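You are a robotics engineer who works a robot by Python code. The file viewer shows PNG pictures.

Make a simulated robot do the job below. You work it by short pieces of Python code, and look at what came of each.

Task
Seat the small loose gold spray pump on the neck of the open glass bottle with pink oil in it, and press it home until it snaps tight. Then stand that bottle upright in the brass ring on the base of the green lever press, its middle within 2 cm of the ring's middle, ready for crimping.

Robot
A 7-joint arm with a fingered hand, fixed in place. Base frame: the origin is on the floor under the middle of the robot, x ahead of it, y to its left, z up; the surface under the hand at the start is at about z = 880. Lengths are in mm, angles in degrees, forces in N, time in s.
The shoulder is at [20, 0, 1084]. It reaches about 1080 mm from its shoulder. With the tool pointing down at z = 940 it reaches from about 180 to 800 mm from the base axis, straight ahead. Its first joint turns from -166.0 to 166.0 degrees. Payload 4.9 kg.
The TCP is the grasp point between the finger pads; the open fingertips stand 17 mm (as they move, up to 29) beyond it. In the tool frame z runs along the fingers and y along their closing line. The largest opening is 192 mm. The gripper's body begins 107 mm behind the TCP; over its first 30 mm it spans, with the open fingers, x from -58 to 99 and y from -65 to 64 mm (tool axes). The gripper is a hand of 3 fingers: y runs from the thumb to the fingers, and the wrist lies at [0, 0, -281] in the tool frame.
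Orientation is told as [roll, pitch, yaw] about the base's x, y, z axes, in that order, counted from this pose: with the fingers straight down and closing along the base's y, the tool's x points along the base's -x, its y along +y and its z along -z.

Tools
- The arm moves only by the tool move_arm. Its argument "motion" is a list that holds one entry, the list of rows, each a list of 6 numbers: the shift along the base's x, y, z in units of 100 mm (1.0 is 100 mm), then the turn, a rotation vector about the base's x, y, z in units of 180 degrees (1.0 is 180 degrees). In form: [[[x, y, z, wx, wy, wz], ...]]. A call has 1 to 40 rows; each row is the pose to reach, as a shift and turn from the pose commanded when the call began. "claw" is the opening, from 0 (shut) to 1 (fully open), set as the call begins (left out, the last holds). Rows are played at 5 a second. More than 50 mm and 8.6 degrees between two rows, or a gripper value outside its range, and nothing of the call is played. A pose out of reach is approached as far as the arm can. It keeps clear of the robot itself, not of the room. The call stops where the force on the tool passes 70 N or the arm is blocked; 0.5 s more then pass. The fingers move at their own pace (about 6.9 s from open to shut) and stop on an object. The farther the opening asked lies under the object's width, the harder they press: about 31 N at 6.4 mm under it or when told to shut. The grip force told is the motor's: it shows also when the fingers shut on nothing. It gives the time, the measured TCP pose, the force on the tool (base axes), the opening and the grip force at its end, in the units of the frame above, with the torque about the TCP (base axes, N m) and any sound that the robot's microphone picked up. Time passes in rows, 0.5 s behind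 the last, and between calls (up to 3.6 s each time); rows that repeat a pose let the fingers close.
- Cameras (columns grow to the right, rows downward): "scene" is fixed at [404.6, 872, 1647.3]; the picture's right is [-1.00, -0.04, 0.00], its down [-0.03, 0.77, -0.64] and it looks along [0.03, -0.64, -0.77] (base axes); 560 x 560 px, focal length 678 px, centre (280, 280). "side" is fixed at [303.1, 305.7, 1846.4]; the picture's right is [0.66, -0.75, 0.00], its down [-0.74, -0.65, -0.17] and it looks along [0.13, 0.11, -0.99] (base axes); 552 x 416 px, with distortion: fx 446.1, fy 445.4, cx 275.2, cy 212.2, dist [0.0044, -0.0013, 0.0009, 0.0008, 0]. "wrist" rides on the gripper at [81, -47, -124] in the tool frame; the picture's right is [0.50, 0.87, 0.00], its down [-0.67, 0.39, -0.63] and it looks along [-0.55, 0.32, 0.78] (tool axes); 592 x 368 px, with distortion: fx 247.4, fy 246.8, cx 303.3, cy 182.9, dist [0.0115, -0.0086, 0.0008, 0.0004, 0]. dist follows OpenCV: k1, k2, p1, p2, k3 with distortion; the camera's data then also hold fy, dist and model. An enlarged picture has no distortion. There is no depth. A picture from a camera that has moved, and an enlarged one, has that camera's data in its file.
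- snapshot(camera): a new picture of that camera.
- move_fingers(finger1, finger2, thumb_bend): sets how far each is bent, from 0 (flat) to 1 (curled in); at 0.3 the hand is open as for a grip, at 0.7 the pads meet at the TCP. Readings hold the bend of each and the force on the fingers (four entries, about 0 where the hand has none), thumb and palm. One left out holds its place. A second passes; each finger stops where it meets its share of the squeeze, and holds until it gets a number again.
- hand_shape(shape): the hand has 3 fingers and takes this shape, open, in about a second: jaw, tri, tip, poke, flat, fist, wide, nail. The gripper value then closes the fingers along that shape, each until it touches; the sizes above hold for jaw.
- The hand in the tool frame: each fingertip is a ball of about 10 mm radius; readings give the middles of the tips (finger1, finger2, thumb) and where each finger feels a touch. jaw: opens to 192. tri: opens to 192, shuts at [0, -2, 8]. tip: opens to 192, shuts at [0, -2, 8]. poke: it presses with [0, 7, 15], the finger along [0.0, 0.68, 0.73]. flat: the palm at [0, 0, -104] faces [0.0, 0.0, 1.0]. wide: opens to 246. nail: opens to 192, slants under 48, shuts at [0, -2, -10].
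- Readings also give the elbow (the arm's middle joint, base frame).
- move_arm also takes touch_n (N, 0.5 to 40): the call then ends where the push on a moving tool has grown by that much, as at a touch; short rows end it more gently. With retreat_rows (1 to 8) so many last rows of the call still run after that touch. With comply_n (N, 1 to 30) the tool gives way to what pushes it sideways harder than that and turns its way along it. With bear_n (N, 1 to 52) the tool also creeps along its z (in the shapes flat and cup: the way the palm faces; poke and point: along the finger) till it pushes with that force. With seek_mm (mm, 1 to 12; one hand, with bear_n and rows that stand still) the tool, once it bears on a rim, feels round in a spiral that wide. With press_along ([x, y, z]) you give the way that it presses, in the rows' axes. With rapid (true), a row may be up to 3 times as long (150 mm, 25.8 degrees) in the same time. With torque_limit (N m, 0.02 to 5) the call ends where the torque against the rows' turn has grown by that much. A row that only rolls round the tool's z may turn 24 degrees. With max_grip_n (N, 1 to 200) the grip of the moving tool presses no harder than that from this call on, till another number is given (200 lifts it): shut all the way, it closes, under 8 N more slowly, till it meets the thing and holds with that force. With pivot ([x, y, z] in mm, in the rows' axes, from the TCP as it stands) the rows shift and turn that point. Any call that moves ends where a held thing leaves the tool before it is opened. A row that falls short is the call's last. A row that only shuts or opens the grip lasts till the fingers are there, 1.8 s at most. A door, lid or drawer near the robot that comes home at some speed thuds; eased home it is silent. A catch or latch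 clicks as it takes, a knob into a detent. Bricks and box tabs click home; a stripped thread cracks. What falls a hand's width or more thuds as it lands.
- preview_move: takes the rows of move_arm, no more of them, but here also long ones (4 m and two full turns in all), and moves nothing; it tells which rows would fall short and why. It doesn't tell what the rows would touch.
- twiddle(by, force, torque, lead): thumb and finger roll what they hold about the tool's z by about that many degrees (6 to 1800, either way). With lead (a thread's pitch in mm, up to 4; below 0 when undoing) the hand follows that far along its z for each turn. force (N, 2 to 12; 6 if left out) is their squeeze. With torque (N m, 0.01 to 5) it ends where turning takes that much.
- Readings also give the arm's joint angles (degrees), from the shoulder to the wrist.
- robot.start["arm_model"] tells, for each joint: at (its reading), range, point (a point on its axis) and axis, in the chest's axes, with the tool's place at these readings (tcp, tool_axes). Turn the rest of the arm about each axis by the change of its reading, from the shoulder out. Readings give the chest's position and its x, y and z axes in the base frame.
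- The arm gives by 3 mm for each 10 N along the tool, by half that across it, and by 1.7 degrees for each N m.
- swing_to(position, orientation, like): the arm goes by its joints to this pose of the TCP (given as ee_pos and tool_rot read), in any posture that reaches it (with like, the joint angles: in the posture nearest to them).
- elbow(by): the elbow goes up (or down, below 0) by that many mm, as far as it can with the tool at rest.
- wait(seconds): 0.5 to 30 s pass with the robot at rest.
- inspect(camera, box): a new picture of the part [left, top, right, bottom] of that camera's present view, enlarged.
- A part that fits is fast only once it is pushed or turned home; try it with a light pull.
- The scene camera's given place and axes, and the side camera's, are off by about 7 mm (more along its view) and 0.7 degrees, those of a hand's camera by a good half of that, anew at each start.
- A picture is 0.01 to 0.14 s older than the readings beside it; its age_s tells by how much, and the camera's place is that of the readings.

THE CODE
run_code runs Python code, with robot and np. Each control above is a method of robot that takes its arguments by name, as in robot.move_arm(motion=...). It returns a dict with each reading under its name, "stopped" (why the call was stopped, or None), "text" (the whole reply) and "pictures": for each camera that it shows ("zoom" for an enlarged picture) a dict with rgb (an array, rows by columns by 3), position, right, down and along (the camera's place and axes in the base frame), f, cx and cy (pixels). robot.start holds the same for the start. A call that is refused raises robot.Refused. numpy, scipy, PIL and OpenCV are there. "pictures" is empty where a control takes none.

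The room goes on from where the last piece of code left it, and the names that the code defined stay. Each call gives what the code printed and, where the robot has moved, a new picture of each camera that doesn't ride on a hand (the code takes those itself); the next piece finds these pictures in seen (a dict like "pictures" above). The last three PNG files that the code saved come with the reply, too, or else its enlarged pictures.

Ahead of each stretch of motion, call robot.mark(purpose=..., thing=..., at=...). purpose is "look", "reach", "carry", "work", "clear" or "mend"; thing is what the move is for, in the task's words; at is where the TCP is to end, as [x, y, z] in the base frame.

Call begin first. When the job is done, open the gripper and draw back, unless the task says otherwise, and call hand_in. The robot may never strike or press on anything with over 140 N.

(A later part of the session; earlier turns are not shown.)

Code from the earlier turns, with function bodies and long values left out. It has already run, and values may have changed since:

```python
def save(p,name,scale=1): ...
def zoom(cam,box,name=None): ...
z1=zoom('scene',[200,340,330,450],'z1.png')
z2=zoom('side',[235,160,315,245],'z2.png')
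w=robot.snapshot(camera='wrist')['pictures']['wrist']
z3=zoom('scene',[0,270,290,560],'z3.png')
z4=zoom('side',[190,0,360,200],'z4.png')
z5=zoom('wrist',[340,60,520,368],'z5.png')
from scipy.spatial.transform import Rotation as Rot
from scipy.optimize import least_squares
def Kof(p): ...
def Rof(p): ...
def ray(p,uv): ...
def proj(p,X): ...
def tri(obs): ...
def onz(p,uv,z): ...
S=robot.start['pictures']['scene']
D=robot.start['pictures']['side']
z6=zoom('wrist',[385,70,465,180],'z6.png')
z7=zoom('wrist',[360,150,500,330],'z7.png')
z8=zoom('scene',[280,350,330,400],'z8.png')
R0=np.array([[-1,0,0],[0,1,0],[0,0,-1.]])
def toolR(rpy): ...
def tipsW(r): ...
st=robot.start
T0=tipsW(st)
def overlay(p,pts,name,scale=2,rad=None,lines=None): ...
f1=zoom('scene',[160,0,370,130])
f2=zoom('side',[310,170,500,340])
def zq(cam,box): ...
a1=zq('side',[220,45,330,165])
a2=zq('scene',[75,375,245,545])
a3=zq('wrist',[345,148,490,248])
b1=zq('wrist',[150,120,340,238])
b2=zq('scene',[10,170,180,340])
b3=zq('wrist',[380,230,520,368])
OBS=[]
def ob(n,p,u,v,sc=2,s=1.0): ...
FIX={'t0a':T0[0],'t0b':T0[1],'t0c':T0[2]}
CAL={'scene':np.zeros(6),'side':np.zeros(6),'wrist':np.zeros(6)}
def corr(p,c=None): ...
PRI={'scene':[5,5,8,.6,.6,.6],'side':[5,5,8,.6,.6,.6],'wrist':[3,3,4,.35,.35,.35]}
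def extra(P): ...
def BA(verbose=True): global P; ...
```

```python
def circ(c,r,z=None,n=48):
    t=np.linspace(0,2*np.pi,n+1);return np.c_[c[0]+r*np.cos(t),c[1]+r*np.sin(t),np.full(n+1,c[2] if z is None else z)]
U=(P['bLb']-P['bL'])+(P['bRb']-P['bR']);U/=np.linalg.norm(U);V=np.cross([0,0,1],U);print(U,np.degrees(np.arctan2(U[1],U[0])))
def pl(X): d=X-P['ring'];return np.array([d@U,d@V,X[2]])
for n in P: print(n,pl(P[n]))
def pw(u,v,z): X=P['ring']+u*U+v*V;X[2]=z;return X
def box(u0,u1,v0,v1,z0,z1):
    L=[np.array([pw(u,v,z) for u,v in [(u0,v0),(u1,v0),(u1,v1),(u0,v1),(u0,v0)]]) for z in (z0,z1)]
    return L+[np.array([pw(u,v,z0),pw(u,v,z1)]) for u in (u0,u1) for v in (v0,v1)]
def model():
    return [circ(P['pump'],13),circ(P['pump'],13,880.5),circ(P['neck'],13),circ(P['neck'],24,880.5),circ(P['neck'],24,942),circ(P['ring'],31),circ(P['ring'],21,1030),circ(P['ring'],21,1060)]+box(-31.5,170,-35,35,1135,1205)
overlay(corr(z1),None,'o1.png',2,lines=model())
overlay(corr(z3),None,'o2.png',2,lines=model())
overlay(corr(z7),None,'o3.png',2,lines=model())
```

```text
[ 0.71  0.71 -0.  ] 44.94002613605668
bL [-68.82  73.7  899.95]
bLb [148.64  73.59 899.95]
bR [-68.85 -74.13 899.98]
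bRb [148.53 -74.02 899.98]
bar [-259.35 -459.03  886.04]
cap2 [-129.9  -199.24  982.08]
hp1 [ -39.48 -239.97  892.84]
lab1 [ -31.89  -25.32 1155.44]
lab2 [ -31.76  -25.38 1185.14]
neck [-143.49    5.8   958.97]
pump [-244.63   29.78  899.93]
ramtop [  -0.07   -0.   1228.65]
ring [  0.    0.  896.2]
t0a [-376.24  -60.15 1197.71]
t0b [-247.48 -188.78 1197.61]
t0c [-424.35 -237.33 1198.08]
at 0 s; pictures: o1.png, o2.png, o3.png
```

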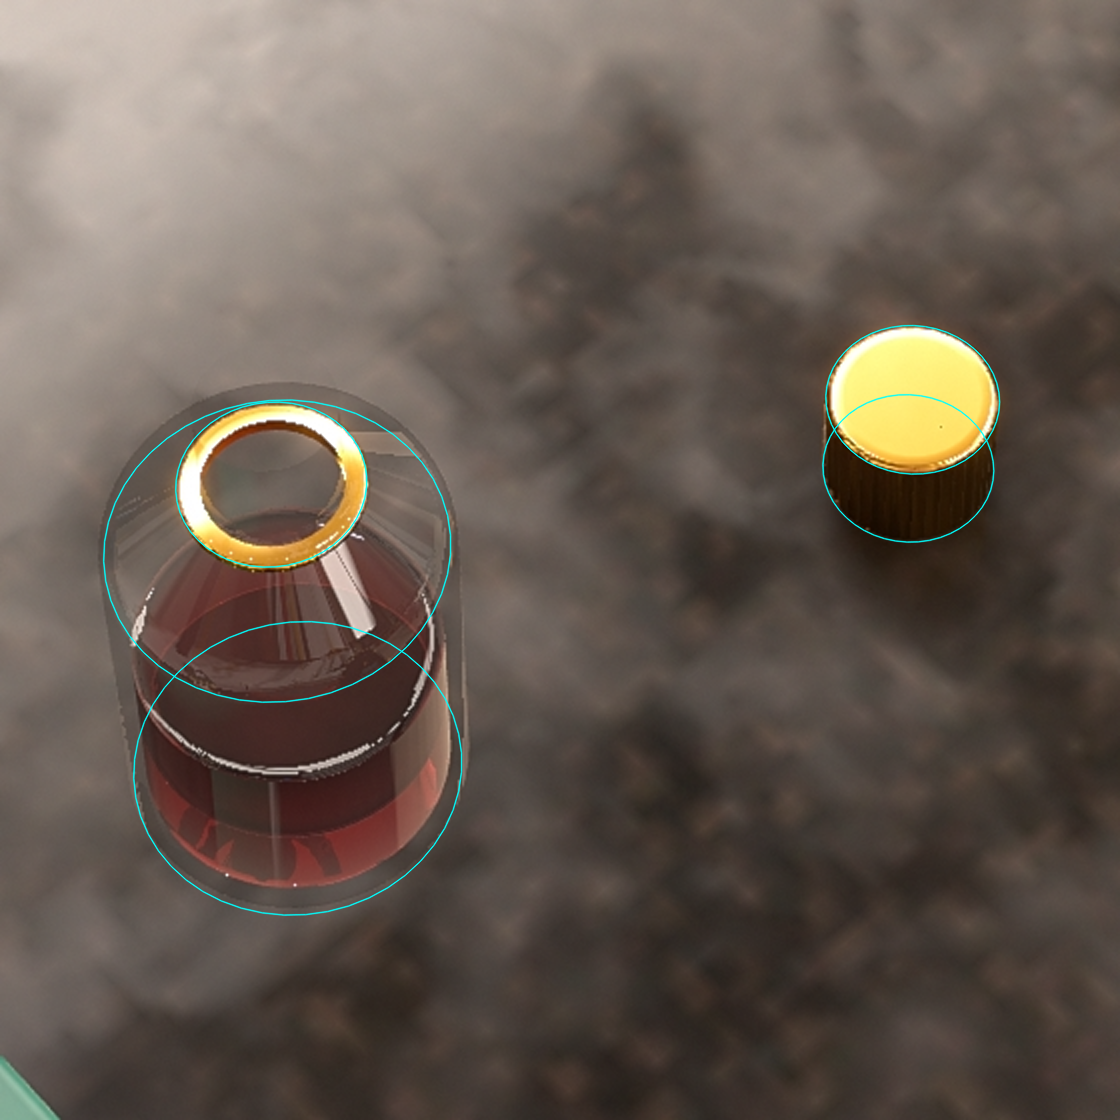

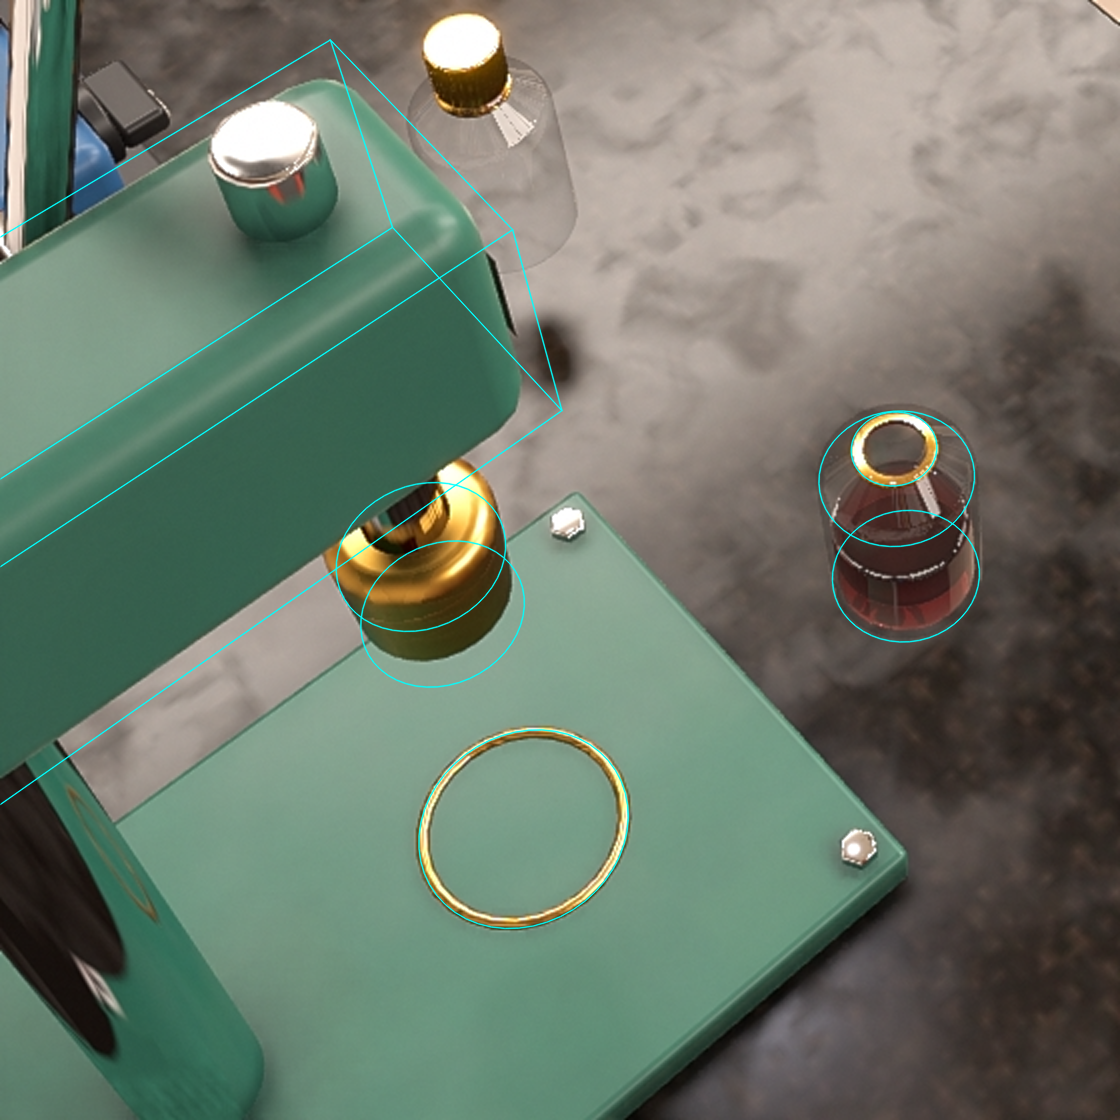

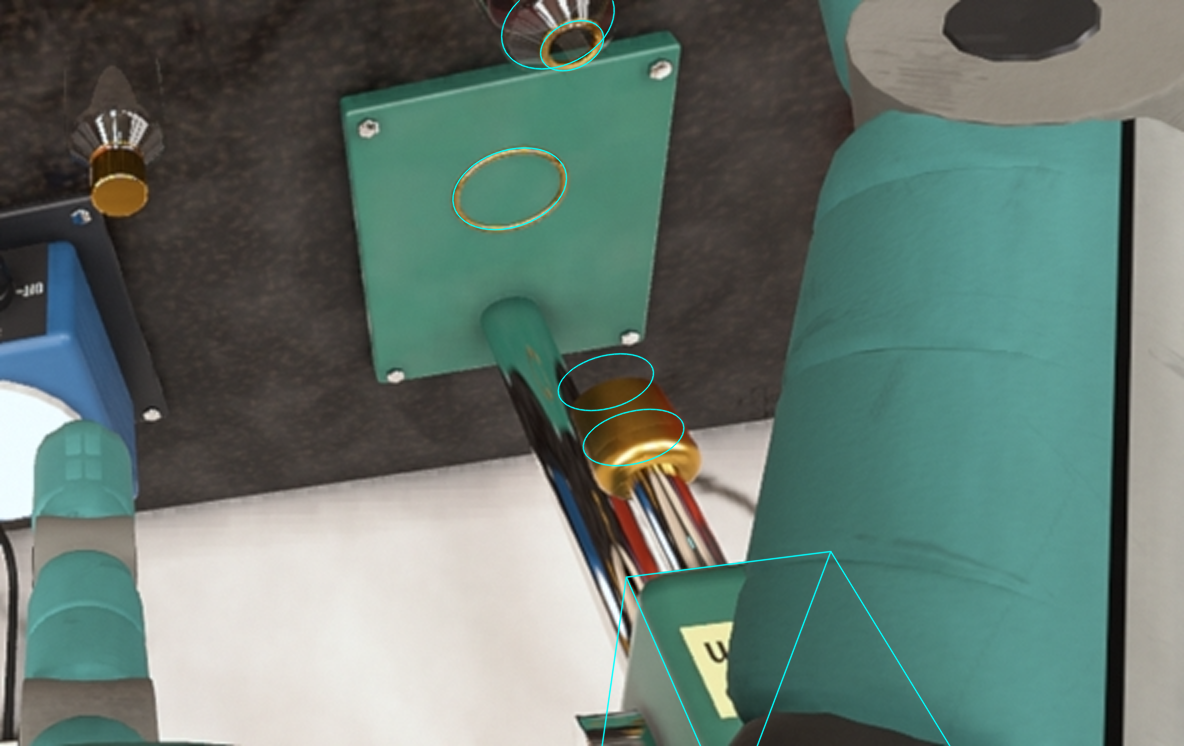

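```python
def onv(p,uv,v):
    o,d=ray(corr(p),uv);t=(v-(o-P['ring'])@V)/(d@V);return o+t*d
for v in (-40,-45,-50):
    print(v,'handle top',pl(onv(S,(18,70),v)),'handle bottom',pl(onv(S,(14,205),v)),'rod',pl(onv(S,(11,320),v)))
print('hub',pl(tri([(corr(z4),(331,62)),(corr(b3),(271,300))])[0]))
print('edge',pl(onz(corr(S),(350,325),882)),pl(onz(corr(S),(150,163),882)))
for uv in [(110,229),(178,225),(181,266),(111,270)]: print('box',pl(onz(corr(D),uv,925)))
def rowsto(poses,p0,Rm0):
    return [[*((np.array(p)-p0)/100),*(Rot.from_matrix(Rm@Rm0.T).as_rotvec()/np.pi)] for p,Rm in poses]
def sideR(th):
    t=np.radians(th);Z=np.array([0,0,1.]);Uh=np.array([U[0],U[1],0]);Uh/=np.linalg.norm(Uh)
    z=Uh*np.sin(t)-Z*np.cos(t);x=Uh*np.cos(t)+Z*np.sin(t);return np.c_[x,np.cross(z,x),z]
p0=np.array(st['ee_pos'])
poses=[([383,396,960],R0),([383,396,903],R0),([383,396,995],R0),([471,450,995],R0),([471,450,978],R0),([471,450,1030],R0),(pw(-230,-19,950),sideR(70)),(pw(-155,-19,918),sideR(70)),(pw(-12,-24,945),sideR(70))]
print(robot.preview_move(motion=[rowsto(poses,p0,R0)])['text'])
```

```text
-40 handle top [ -34.57  -40.   1404.46] handle bottom [  -0.83  -40.   1308.98] rod [  35.78  -40.   1204.37]
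-45 handle top [ -36.31  -45.   1401.36] handle bottom [  -2.13  -45.   1304.65] rod [  34.95  -45.   1198.7 ]
-50 handle top [ -38.04  -50.   1398.25] handle bottom [  -3.43  -50.   1300.32] rod [  34.11  -50.   1193.03]
hub [  37.57  -46.69 1183.32]
edge [-356.92    3.31  882.  ] [-353.88 -469.92  882.  ]
box [-227.14  357.94  925.  ]
box [-228.18  216.37  925.  ]
box [-313.54  212.74  925.  ]
box [-312.17  356.27  925.  ]
every row is in reach
fingertips at the last pose, as now bent (base frame): [[650.0, 512.0, 1028.0], [606.0, 468.0, 857.0], [516.0, 603.0, 942.0]]
at 0 s; pictures: scene, side
```

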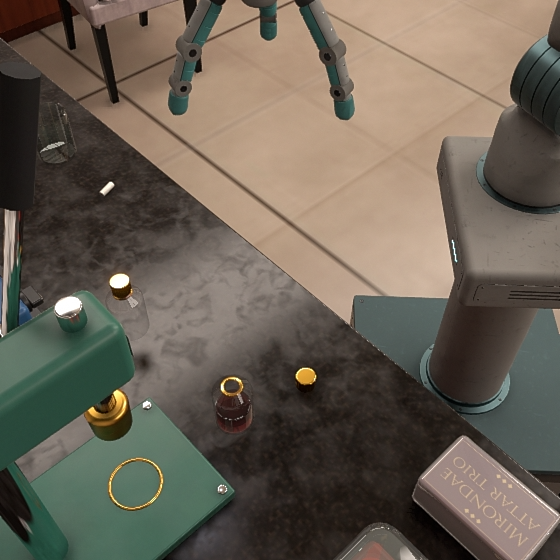

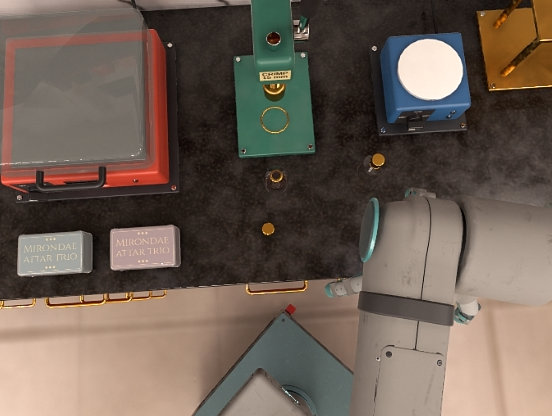

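```python
from scipy.interpolate import CubicSpline
CMD={'p':np.array(st['ee_pos'],float),'R':R0.copy()}
LOG=[]
def ease(n):
    t=np.arange(1,n+1)/n;return 0.5-0.5*np.cos(np.pi*t)
def play(poses,**kw):
    global last
    r=robot.move_arm(motion=[[[float(x) for x in row] for row in rowsto(poses,CMD['p'],CMD['R'])]],**kw)
    if r['stopped'] or 'bear_n' in kw or 'comply_n' in kw:
        CMD['p']=np.array(r['ee_pos'],float)
    else: CMD['p']=np.array(poses[-1][0],float);CMD['R']=poses[-1][1]
    last=r;LOG.append(r);print(r['text']);return r
def line(p,n,R=None,lin=False):
    R=CMD['R'] if R is None else R
    rv=Rot.from_matrix(R@CMD['R'].T).as_rotvec()
    ss=np.arange(1,n+1)/n if lin else ease(n)
    return [(CMD['p']+s*(np.array(p,float)-CMD['p']),Rot.from_rotvec(s*rv).as_matrix()@CMD['R']) for s in ss]
def bez(pts,n,R=None):
    R=CMD['R'] if R is None else R
    rv=Rot.from_matrix(R@CMD['R'].T).as_rotvec();out=[]
    for s in ease(n):
        q=np.array([CMD['p']]+[np.array(p,float) for p in pts])
        while len(q)>1: q=q[:-1]*(1-s)+q[1:]*s
        out.append((q[0],Rot.from_rotvec(s*rv).as_matrix()@CMD['R']))
    return out
pp=P['pump']
robot.mark(purpose='reach',thing='gold spray pump',at=[float(pp[0]),float(pp[1]),910.])
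r=play(bez([[pp[0],pp[1],1100],[pp[0],pp[1],955]],24),claw=0.27)
T1=tipsW(r);print(T1)
w1=robot.snapshot(camera='wrist')['pictures']['wrist'];w1['cam']='wrist'
overlay(corr(w1),T1,'o1.png',2,10,lines=model()[:6])
s1=zq('scene',[230,280,370,420]);overlay(corr(s1),T1,'o2.png',2,10,lines=model()[:6])
```

```text
time_s: 5.0
ee_pos: [382.4, 397.4, 955.3]
tool_rot: [-0.1, 0.0, 0.0]
ft_force: [0.1, 0.2, 0.2]
ft_torque: [0.01, 0.03, -0.01]
opening: 50.7
finger_force: 0.0
shape: jaw
bend: [0.59, 0.59, 0.59]
finger forces: [0.0, 0.0, 0.0, 0.0, 0.0, 0.0]
fingertips: [[30.8, 18.1, 7.3], [-31.1, 17.9, 7.5], [-0.6, -35.1, 7.8]]
joint angles: [-54.9, 10.6, 14.7, 94.0, 0.0, 60.7, -35.1]
elbow: [102.2, 118.2, 1410.2]
joints allow a turn about the tool's z of: [200.0, -130.0]
chest position: [0.5, 0.5, 1082.9]
chest axes: [[1.0, 0.0002, 0.0], [-0.0002, 1.0, -0.0001], [0.0, 0.0001, 1.0]]
[[351.6  415.49 947.97]
 [413.5  415.29 947.77]
 [383.   362.29 947.56]]
at 5 s; pictures: scene, side, o1.png, o2.png
```

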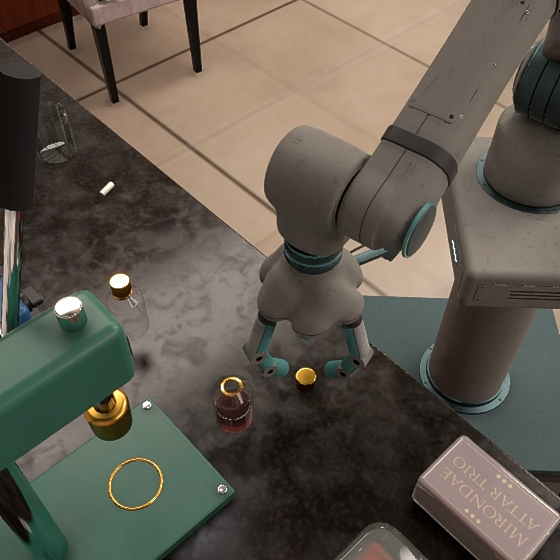

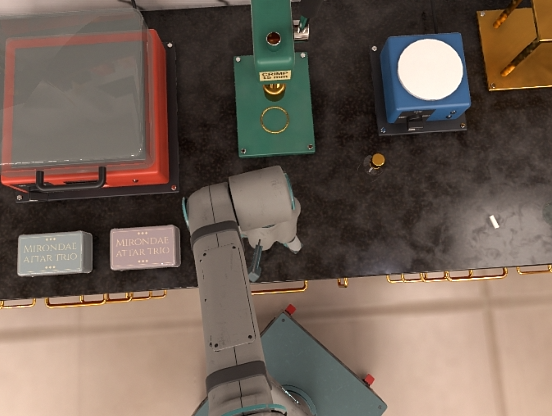

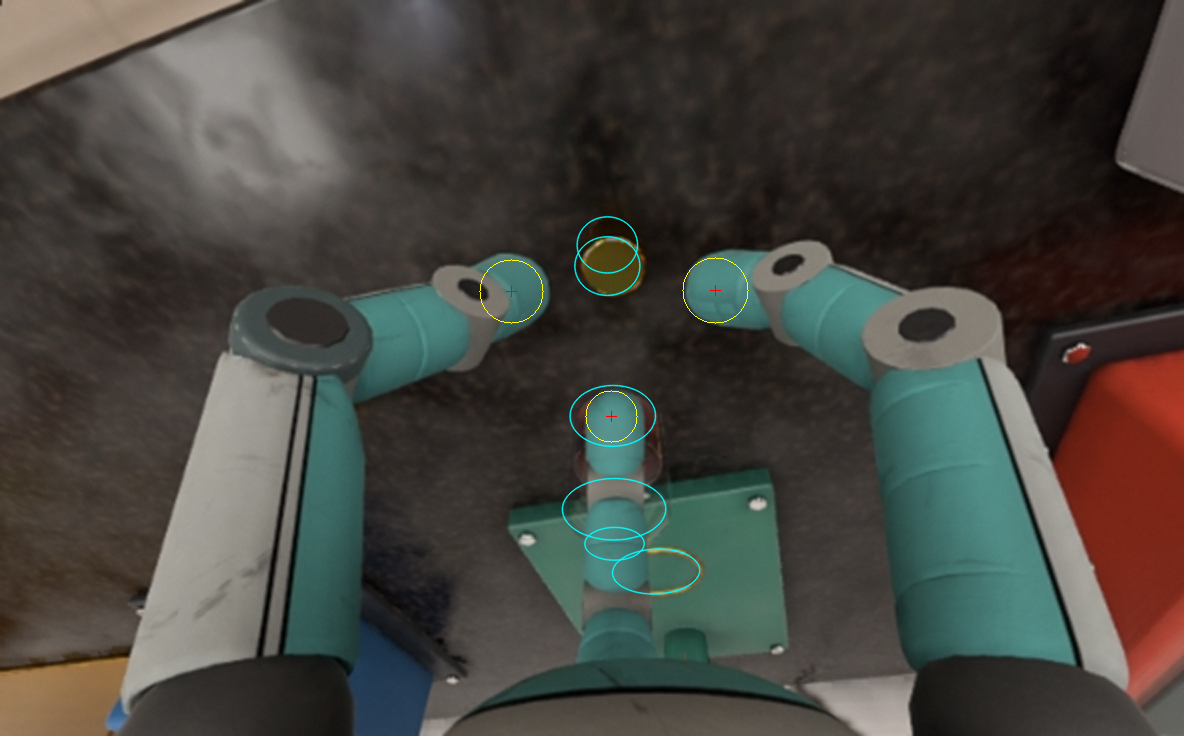

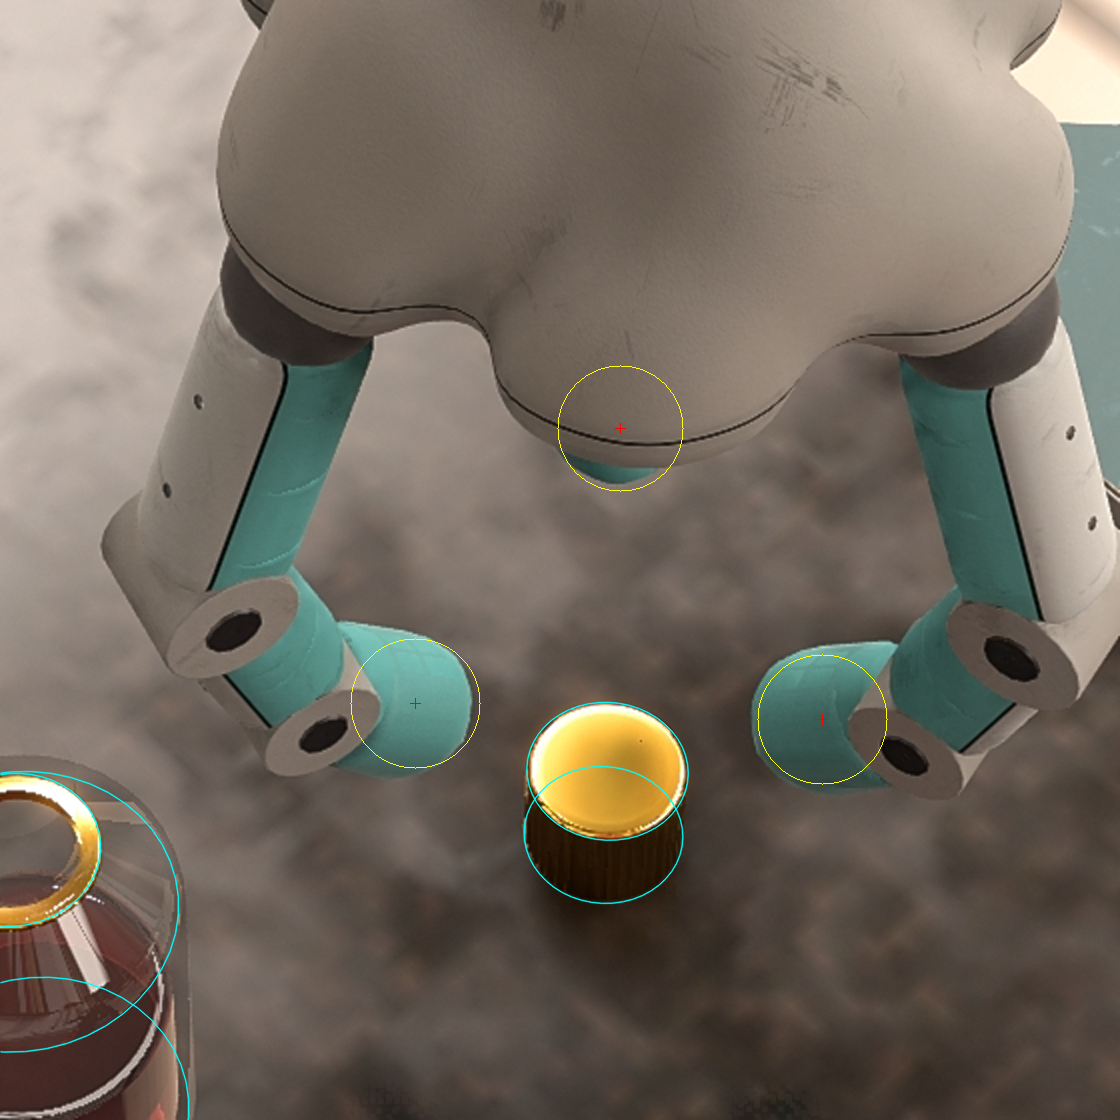

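```python
r1=last
FA={'f1':30.,'f2':150.,'th':270.}
def fpt(r,f,rho,z,h):
    a=np.radians(FA[f]);e=np.array([np.cos(a),np.sin(a),0]);t=np.array([-np.sin(a),np.cos(a),0])
    return np.array(r['ee_pos'])+toolR(r['tool_rot'])@(rho*e+h*t+[0,0,z])
def fitj(r,obs):
    s=least_squares(lambda x:np.concatenate([(proj(corr(p),fpt(r,f,x[0],x[1],sg*x[2]))[0]-np.array(uv)/2)/p['f']*d for p,f,sg,uv,d in obs]),[60,-30,12]);return s.x,s.fun
print('PIP',fitj(r1,[(s1,'f1',1,(1011,658),800),(s1,'f2',-1,(233,629),800),(w1,'f1',-1,(927,325),130),(w1,'th',1,(307,321),130)]))
print('DIP',fitj(r1,[(s1,'f1',1,(903,755),800),(s1,'f2',-1,(323,734),800),(w1,'f1',-1,(788,264),150),(w1,'th',1,(473,289),150)]))
print('PIP open',fitj(st,[(f1,'f1',1,(893,303),750),(f1,'f2',-1,(175,284),750),(w,'f1',-1,(1068,310),130),(w,'th',1,(188,308),130)]))
print('DIP open',fitj(st,[(f1,'f1',1,(945,497),750),(f1,'f2',-1,(126,474),750),(w,'f1',-1,(1012,185),150),(w,'th',1,(226,184),150)]))
c1=zq('wrist',[245,100,365,175]);save(c1,'o1.png',2)
c2=zq('wrist',[210,215,410,350]);save(c2,'o2.png',2)
c3=zq('side',[430,180,552,272]);save(c3,'o3.png',2)
print(c1['position'],c2['position'],w1['position'])
```

```text
PIP (array([ 69.74, -50.43,  11.13]), array([ 1.64,  0.56,  1.46,  0.63,  0.14, -0.37,  0.28,  1.14]))
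DIP (array([51.58, -0.66,  2.31]), array([ 1.3 , -0.99,  1.11, -1.06, -5.21,  2.7 , -5.07, -4.6 ]))
PIP open (array([ 86.1 , -56.54,   9.9 ]), array([ 0.99, -0.13,  1.16, -0.15, -1.72, -0.7 , -1.82,  0.48]))
DIP open (array([100.61, -17.8 ,   8.99]), array([ 1.36, -0.38,  0.82, -0.34, -0.71, -0.8 , -0.32,  0.24]))
[ 301.3  351.6 1078.5] [ 301.3  351.6 1078.5] [ 301.3  351.6 1078.5]
at 5 s; pictures: o1.png, o2.png, o3.png
```

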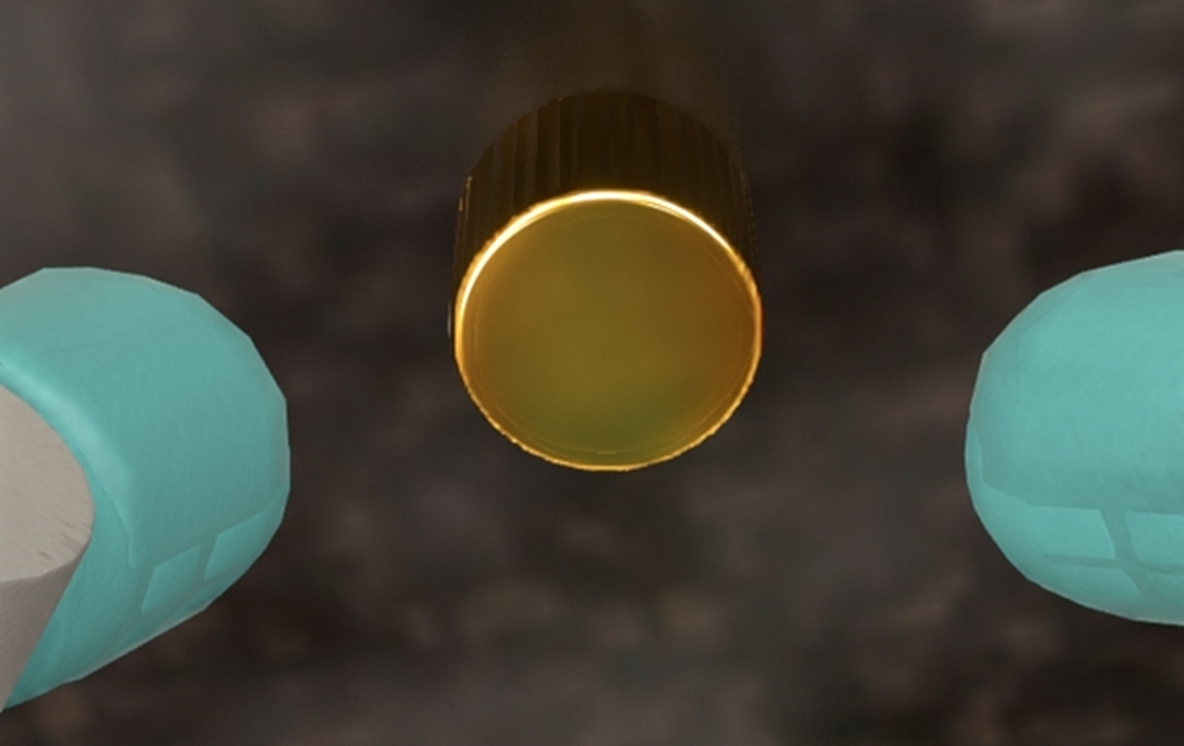

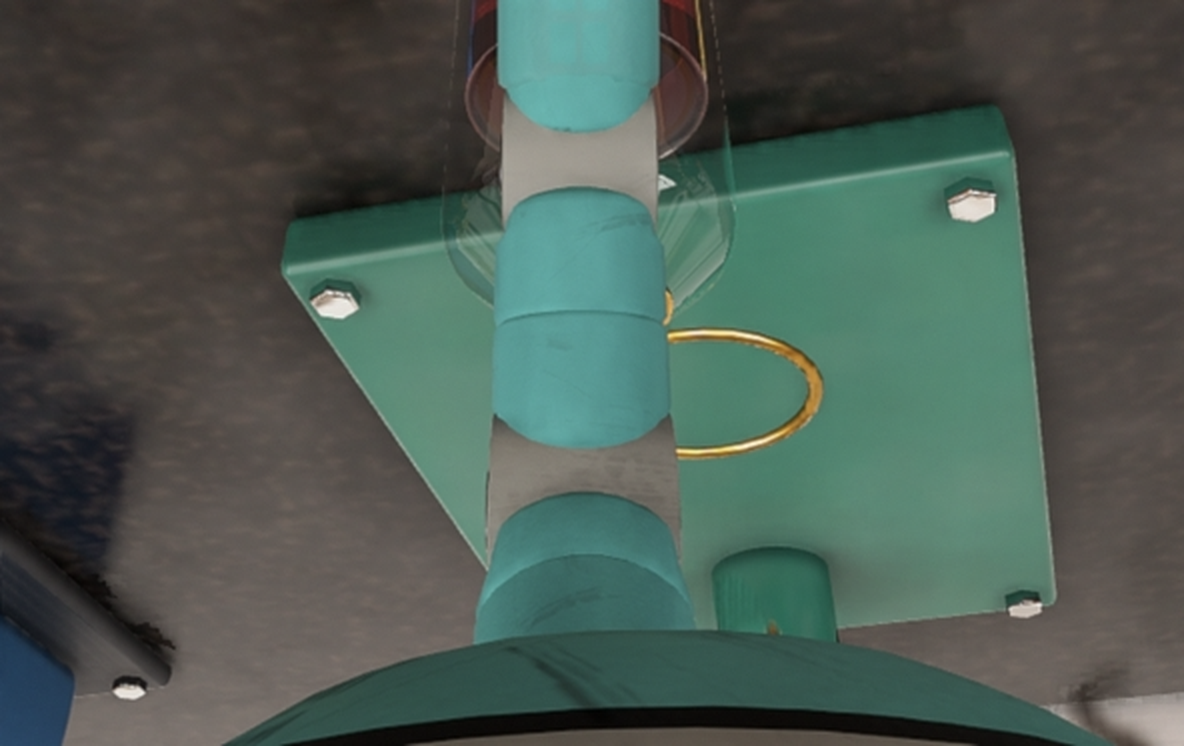

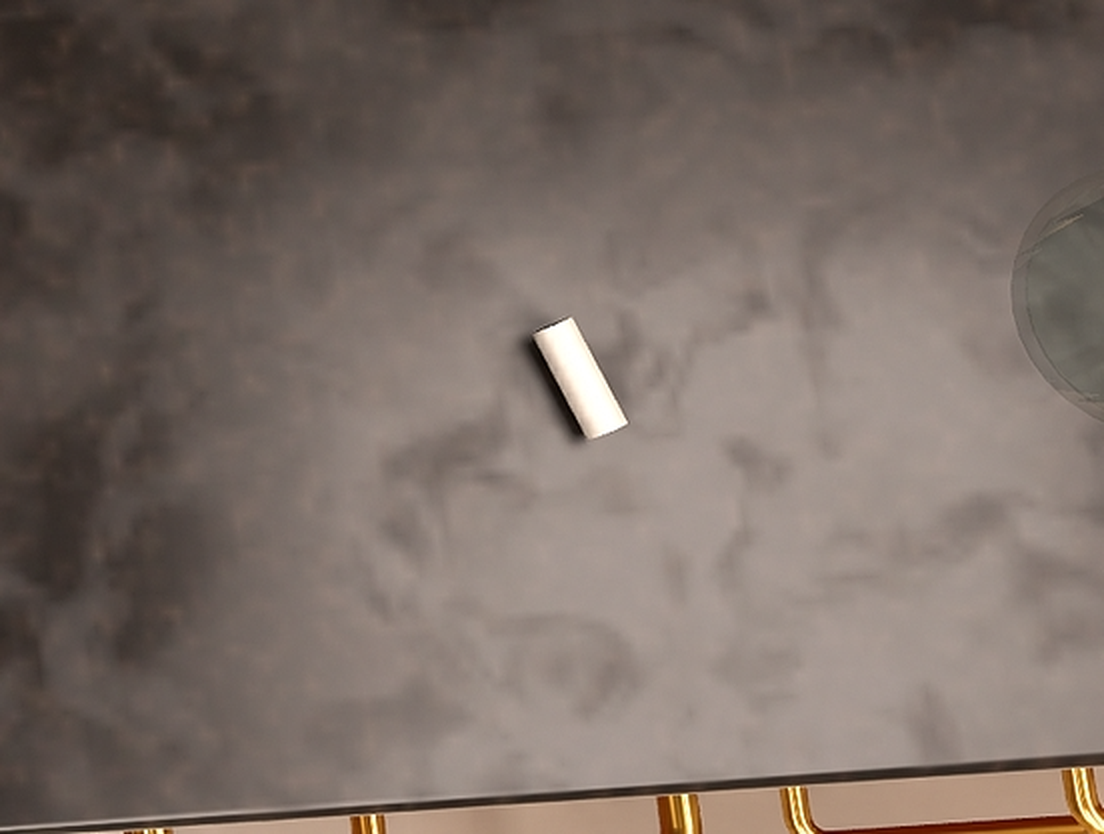

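```python
ob('pump',c1,609,332,2,2)
ob('bR',c2,335,305,2,1.2);ob('bL',c2,972,207,2,1.2);ob('bRb',c2,129,691,2,1.2);ob('bLb',c2,1024,610,2,1.2)
ob('bar',c3,580,377)
FIX.update(t1a=T1[0],t1b=T1[1],t1c=T1[2])
ob('t1a',s1,817,713,2,5);ob('t1b',s1,408,702,2,5);ob('t1c',s1,613,423,2,6)
ob('t1a',w1,718,287,2,2);ob('t1c',w1,516,288,2,2);ob('t1b',w1,614,416,2,1.5)
def extra(P):
    return [(P['bR'][2]-P['bL'][2])/.2,(P['bR'][2]-P['bRb'][2])/.2,(P['bL'][2]-P['bLb'][2])/.2,
            (P['ramtop'][0]-P['ring'][0])/.5,(P['ramtop'][1]-P['ring'][1])/.5,(P['bar'][2]-885)/6,(P['pump'][2]-P['bar'][2]-14)/1]
BA()
def model():
    zt=P['pump'][2]-18.5
    return [circ(P['pump'],13),circ(P['pump'],13,zt),circ(P['neck'],13),circ(P['neck'],24.5,zt),circ(P['neck'],24.5,zt+63),circ(P['ring'],31),circ(P['cap2'],13),circ(P['cap2'],13,P['cap2'][2]-18.5),circ(P['cap2'],24.5,zt),circ(P['cap2'],24.5,zt+63)]
overlay(corr(c1),None,'o1.png',2,lines=model())
c4=zq('scene',[85,262,165,342]);overlay(corr(c4),None,'o2.png',2,lines=model())
c5=zq('scene',[198,368,268,438]);save(c5,'o3.png',2)
```

```text
scene [ 2.81 -3.87  0.95 -0.52 -0.4   0.09] [2.12 1.88 1.67 0.12 0.14 0.12]
side [ 4.85  1.03 -1.51  0.44  0.31 -0.49] [1.67 2.49 1.63 0.15 0.1  0.16]
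wrist [-4.15  0.26 -1.18 -0.29 -0.18 -0.26] [0.58 0.65 0.86 0.11 0.1  0.12]
bL [475.8  552.8  900.26] [0.87 0.73 0.98]
bLb [629.98 706.88 900.24] [1.38 1.27 1.  ]
bR [580.2  447.96 900.29] [0.87 0.78 0.99]
bRb [734.92 601.34 900.39] [1.38 1.39 1.01]
bar [716.88  40.23 886.02] [1.28 1.31 1.26]
cap2 [625.81 315.51 981.89] [0.81 0.87 1.04]
hp1 [718.99 351.08 891.94] [1.74 1.29 2.58]
lab1 [ 572.91  508.31 1156.01] [1.1  1.06 1.14]
lab2 [ 573.12  508.29 1185.81] [1.11 1.07 1.09]
neck [471.08 451.62 959.06] [0.74 0.68 1.05]
pump [382.15 397.16 899.93] [0.58 0.57 0.95]
ramtop [ 577.07  548.98 1229.73] [1.05 0.88 1.33]
ring [576.87 549.12 896.39] [1.   0.83 1.25]
rms 15.915337100474908 [('bRb', 'wrist', array([181.7, -12.1]))]
at 5 s; pictures: o1.png, o2.png, o3.png
```

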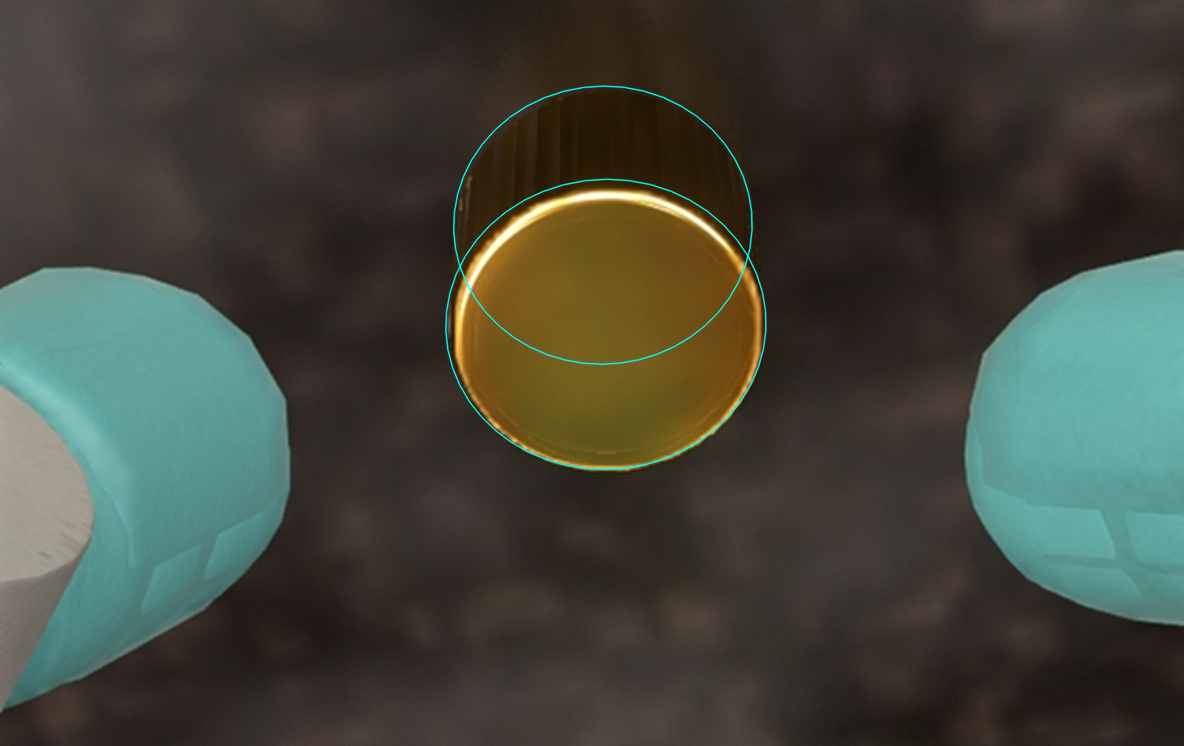

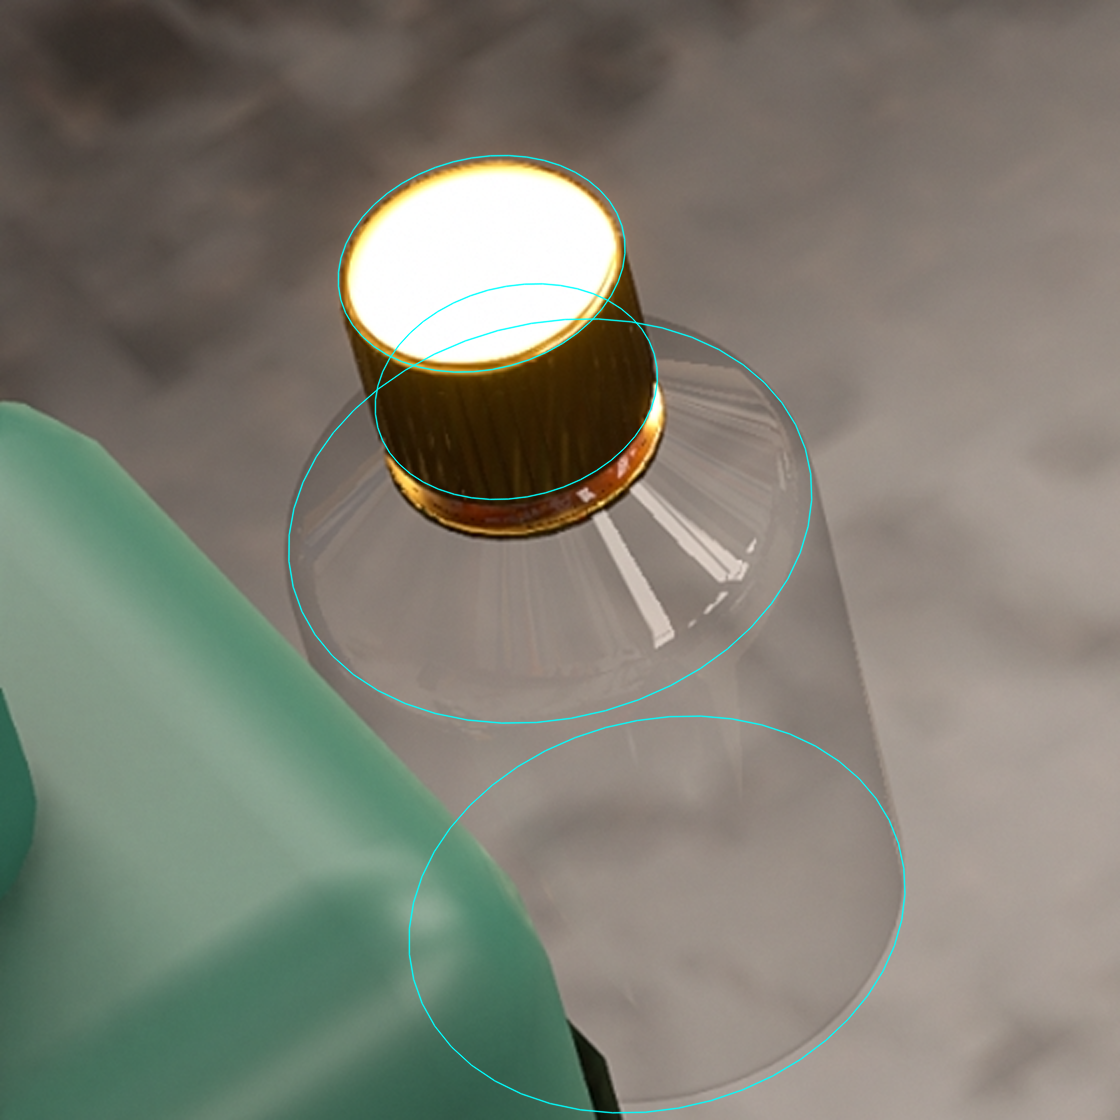

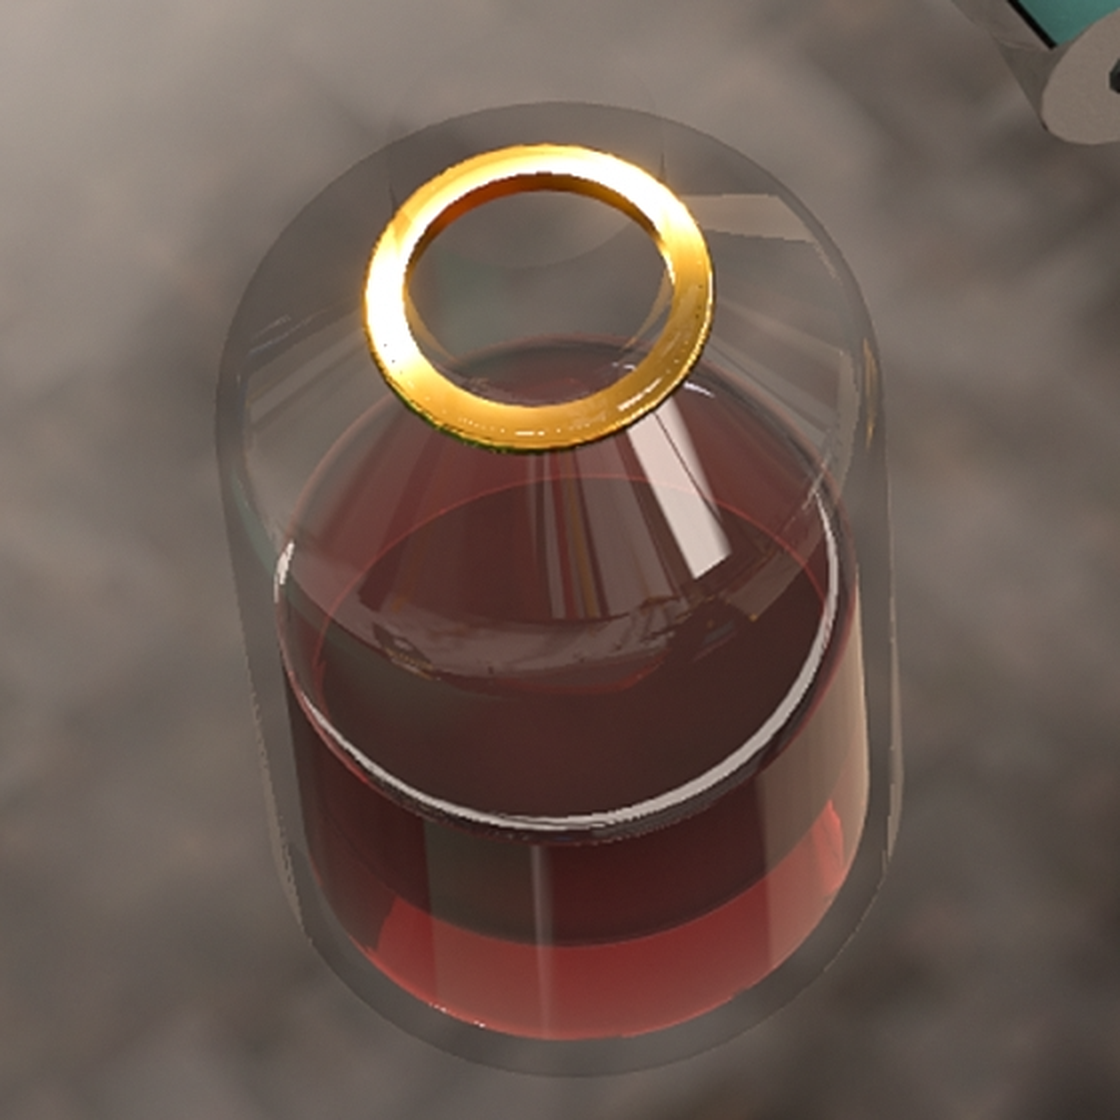

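```python
OBS[:]=[o for o in OBS if not(o[0]=='bRb' and o[1] is c2)]
BA()
RY=Rot.from_euler('z',-27,degrees=True).as_matrix()@R0
pp=P['pump']
tgt=np.array([pp[0]+0.2,pp[1]-0.6,901.5])
robot.mark(purpose='reach',thing='gold spray pump',at=[float(x) for x in tgt])
n=12;ps=line(tgt,n);rs=line(tgt,8,RY)
r=play([(ps[i][0],rs[min(i,7)][1]) for i in range(n)],claw=0.21,touch_n=4)
T2=tipsW(r);print(T2)
w2=zq('wrist',[200,110,410,300]);overlay(corr(w2),T2,'o1.png',2,10,lines=model()[:6])
s2=zq('scene',[235,310,375,450]);overlay(corr(s2),T2,'o2.png',2,10,lines=model()[:6])
u=proj(corr(robot.snapshot(camera='wrist')['pictures']['wrist']|{'cam':'wrist'}),P['neck'])[0];print(u)
w3=zq('wrist',[u[0]-65,min(u[1]-40,286),u[0]+65,min(u[1]+42,368)]);save(w3,'o3.png',2)
```

```text
scene [ 3.72 -3.59 -0.53 -0.52 -0.32  0.13] [2.11 1.88 1.66 0.12 0.14 0.12]
side [ 4.54  1.87 -3.04  0.37  0.3  -0.39] [1.65 2.5  1.61 0.15 0.1  0.16]
wrist [-4.1  -0.13 -1.66 -0.19 -0.18 -0.2 ] [0.58 0.65 0.86 0.1  0.1  0.12]
bL [475.91 553.48 899.98] [0.88 0.73 0.98]
bLb [630.37 708.3  900.  ] [1.37 1.27 1.  ]
bR [580.69 448.55 899.97] [0.88 0.78 0.99]
bRb [735.12 603.21 899.96] [1.36 1.37 1.01]
bar [718.23  40.2  885.66] [1.28 1.3  1.26]
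cap2 [626.42 315.96 981.79] [0.82 0.87 1.04]
hp1 [719.9  351.77 891.77] [1.74 1.29 2.58]
lab1 [ 572.87  509.02 1156.29] [1.1  1.06 1.15]
lab2 [ 573.03  508.99 1186.16] [1.11 1.06 1.09]
neck [471.2  452.09 958.84] [0.74 0.68 1.05]
pump [382.25 397.35 899.48] [0.58 0.57 0.95]
ramtop [ 577.17  549.79 1229.99] [1.05 0.88 1.32]
ring [577.08 549.95 896.25] [1.   0.83 1.25]
rms 0.424306880610733 []
time_s: 8.0
ee_pos: [383.0, 396.6, 900.4]
tool_rot: [-0.1, 0.3, -26.7]
ft_force: [0.1, 1.2, 0.2]
ft_torque: [-0.02, -0.02, -0.01]
opening: 39.6
finger_force: 0.1
shape: jaw
bend: [0.62, 0.62, 0.62]
finger forces: [0.0, 0.0, 0.1, 0.0, 0.0, 0.0]
fingertips: [[25.2, 14.5, 7.5], [-25.4, 14.7, 7.8], [-0.9, -29.4, 7.5]]
joint angles: [-54.8, 13.3, 17.6, 94.7, 0.2, 54.6, -8.6]
elbow: [120.0, 139.7, 1397.3]
joints allow a turn about the tool's z of: [180.0, -160.0]
chest position: [0.5, 0.5, 1082.9]
chest axes: [[1.0, 0.0002, 0.0], [-0.0002, 1.0, -0.0001], [0.0, 0.0001, 1.0]]
[[366.96 420.88 893.01]
 [412.25 398.33 892.44]
 [370.55 369.94 892.95]]
[383.96 336.87]
at 8 s; pictures: scene, side, o1.png, o2.png, o3.png
```

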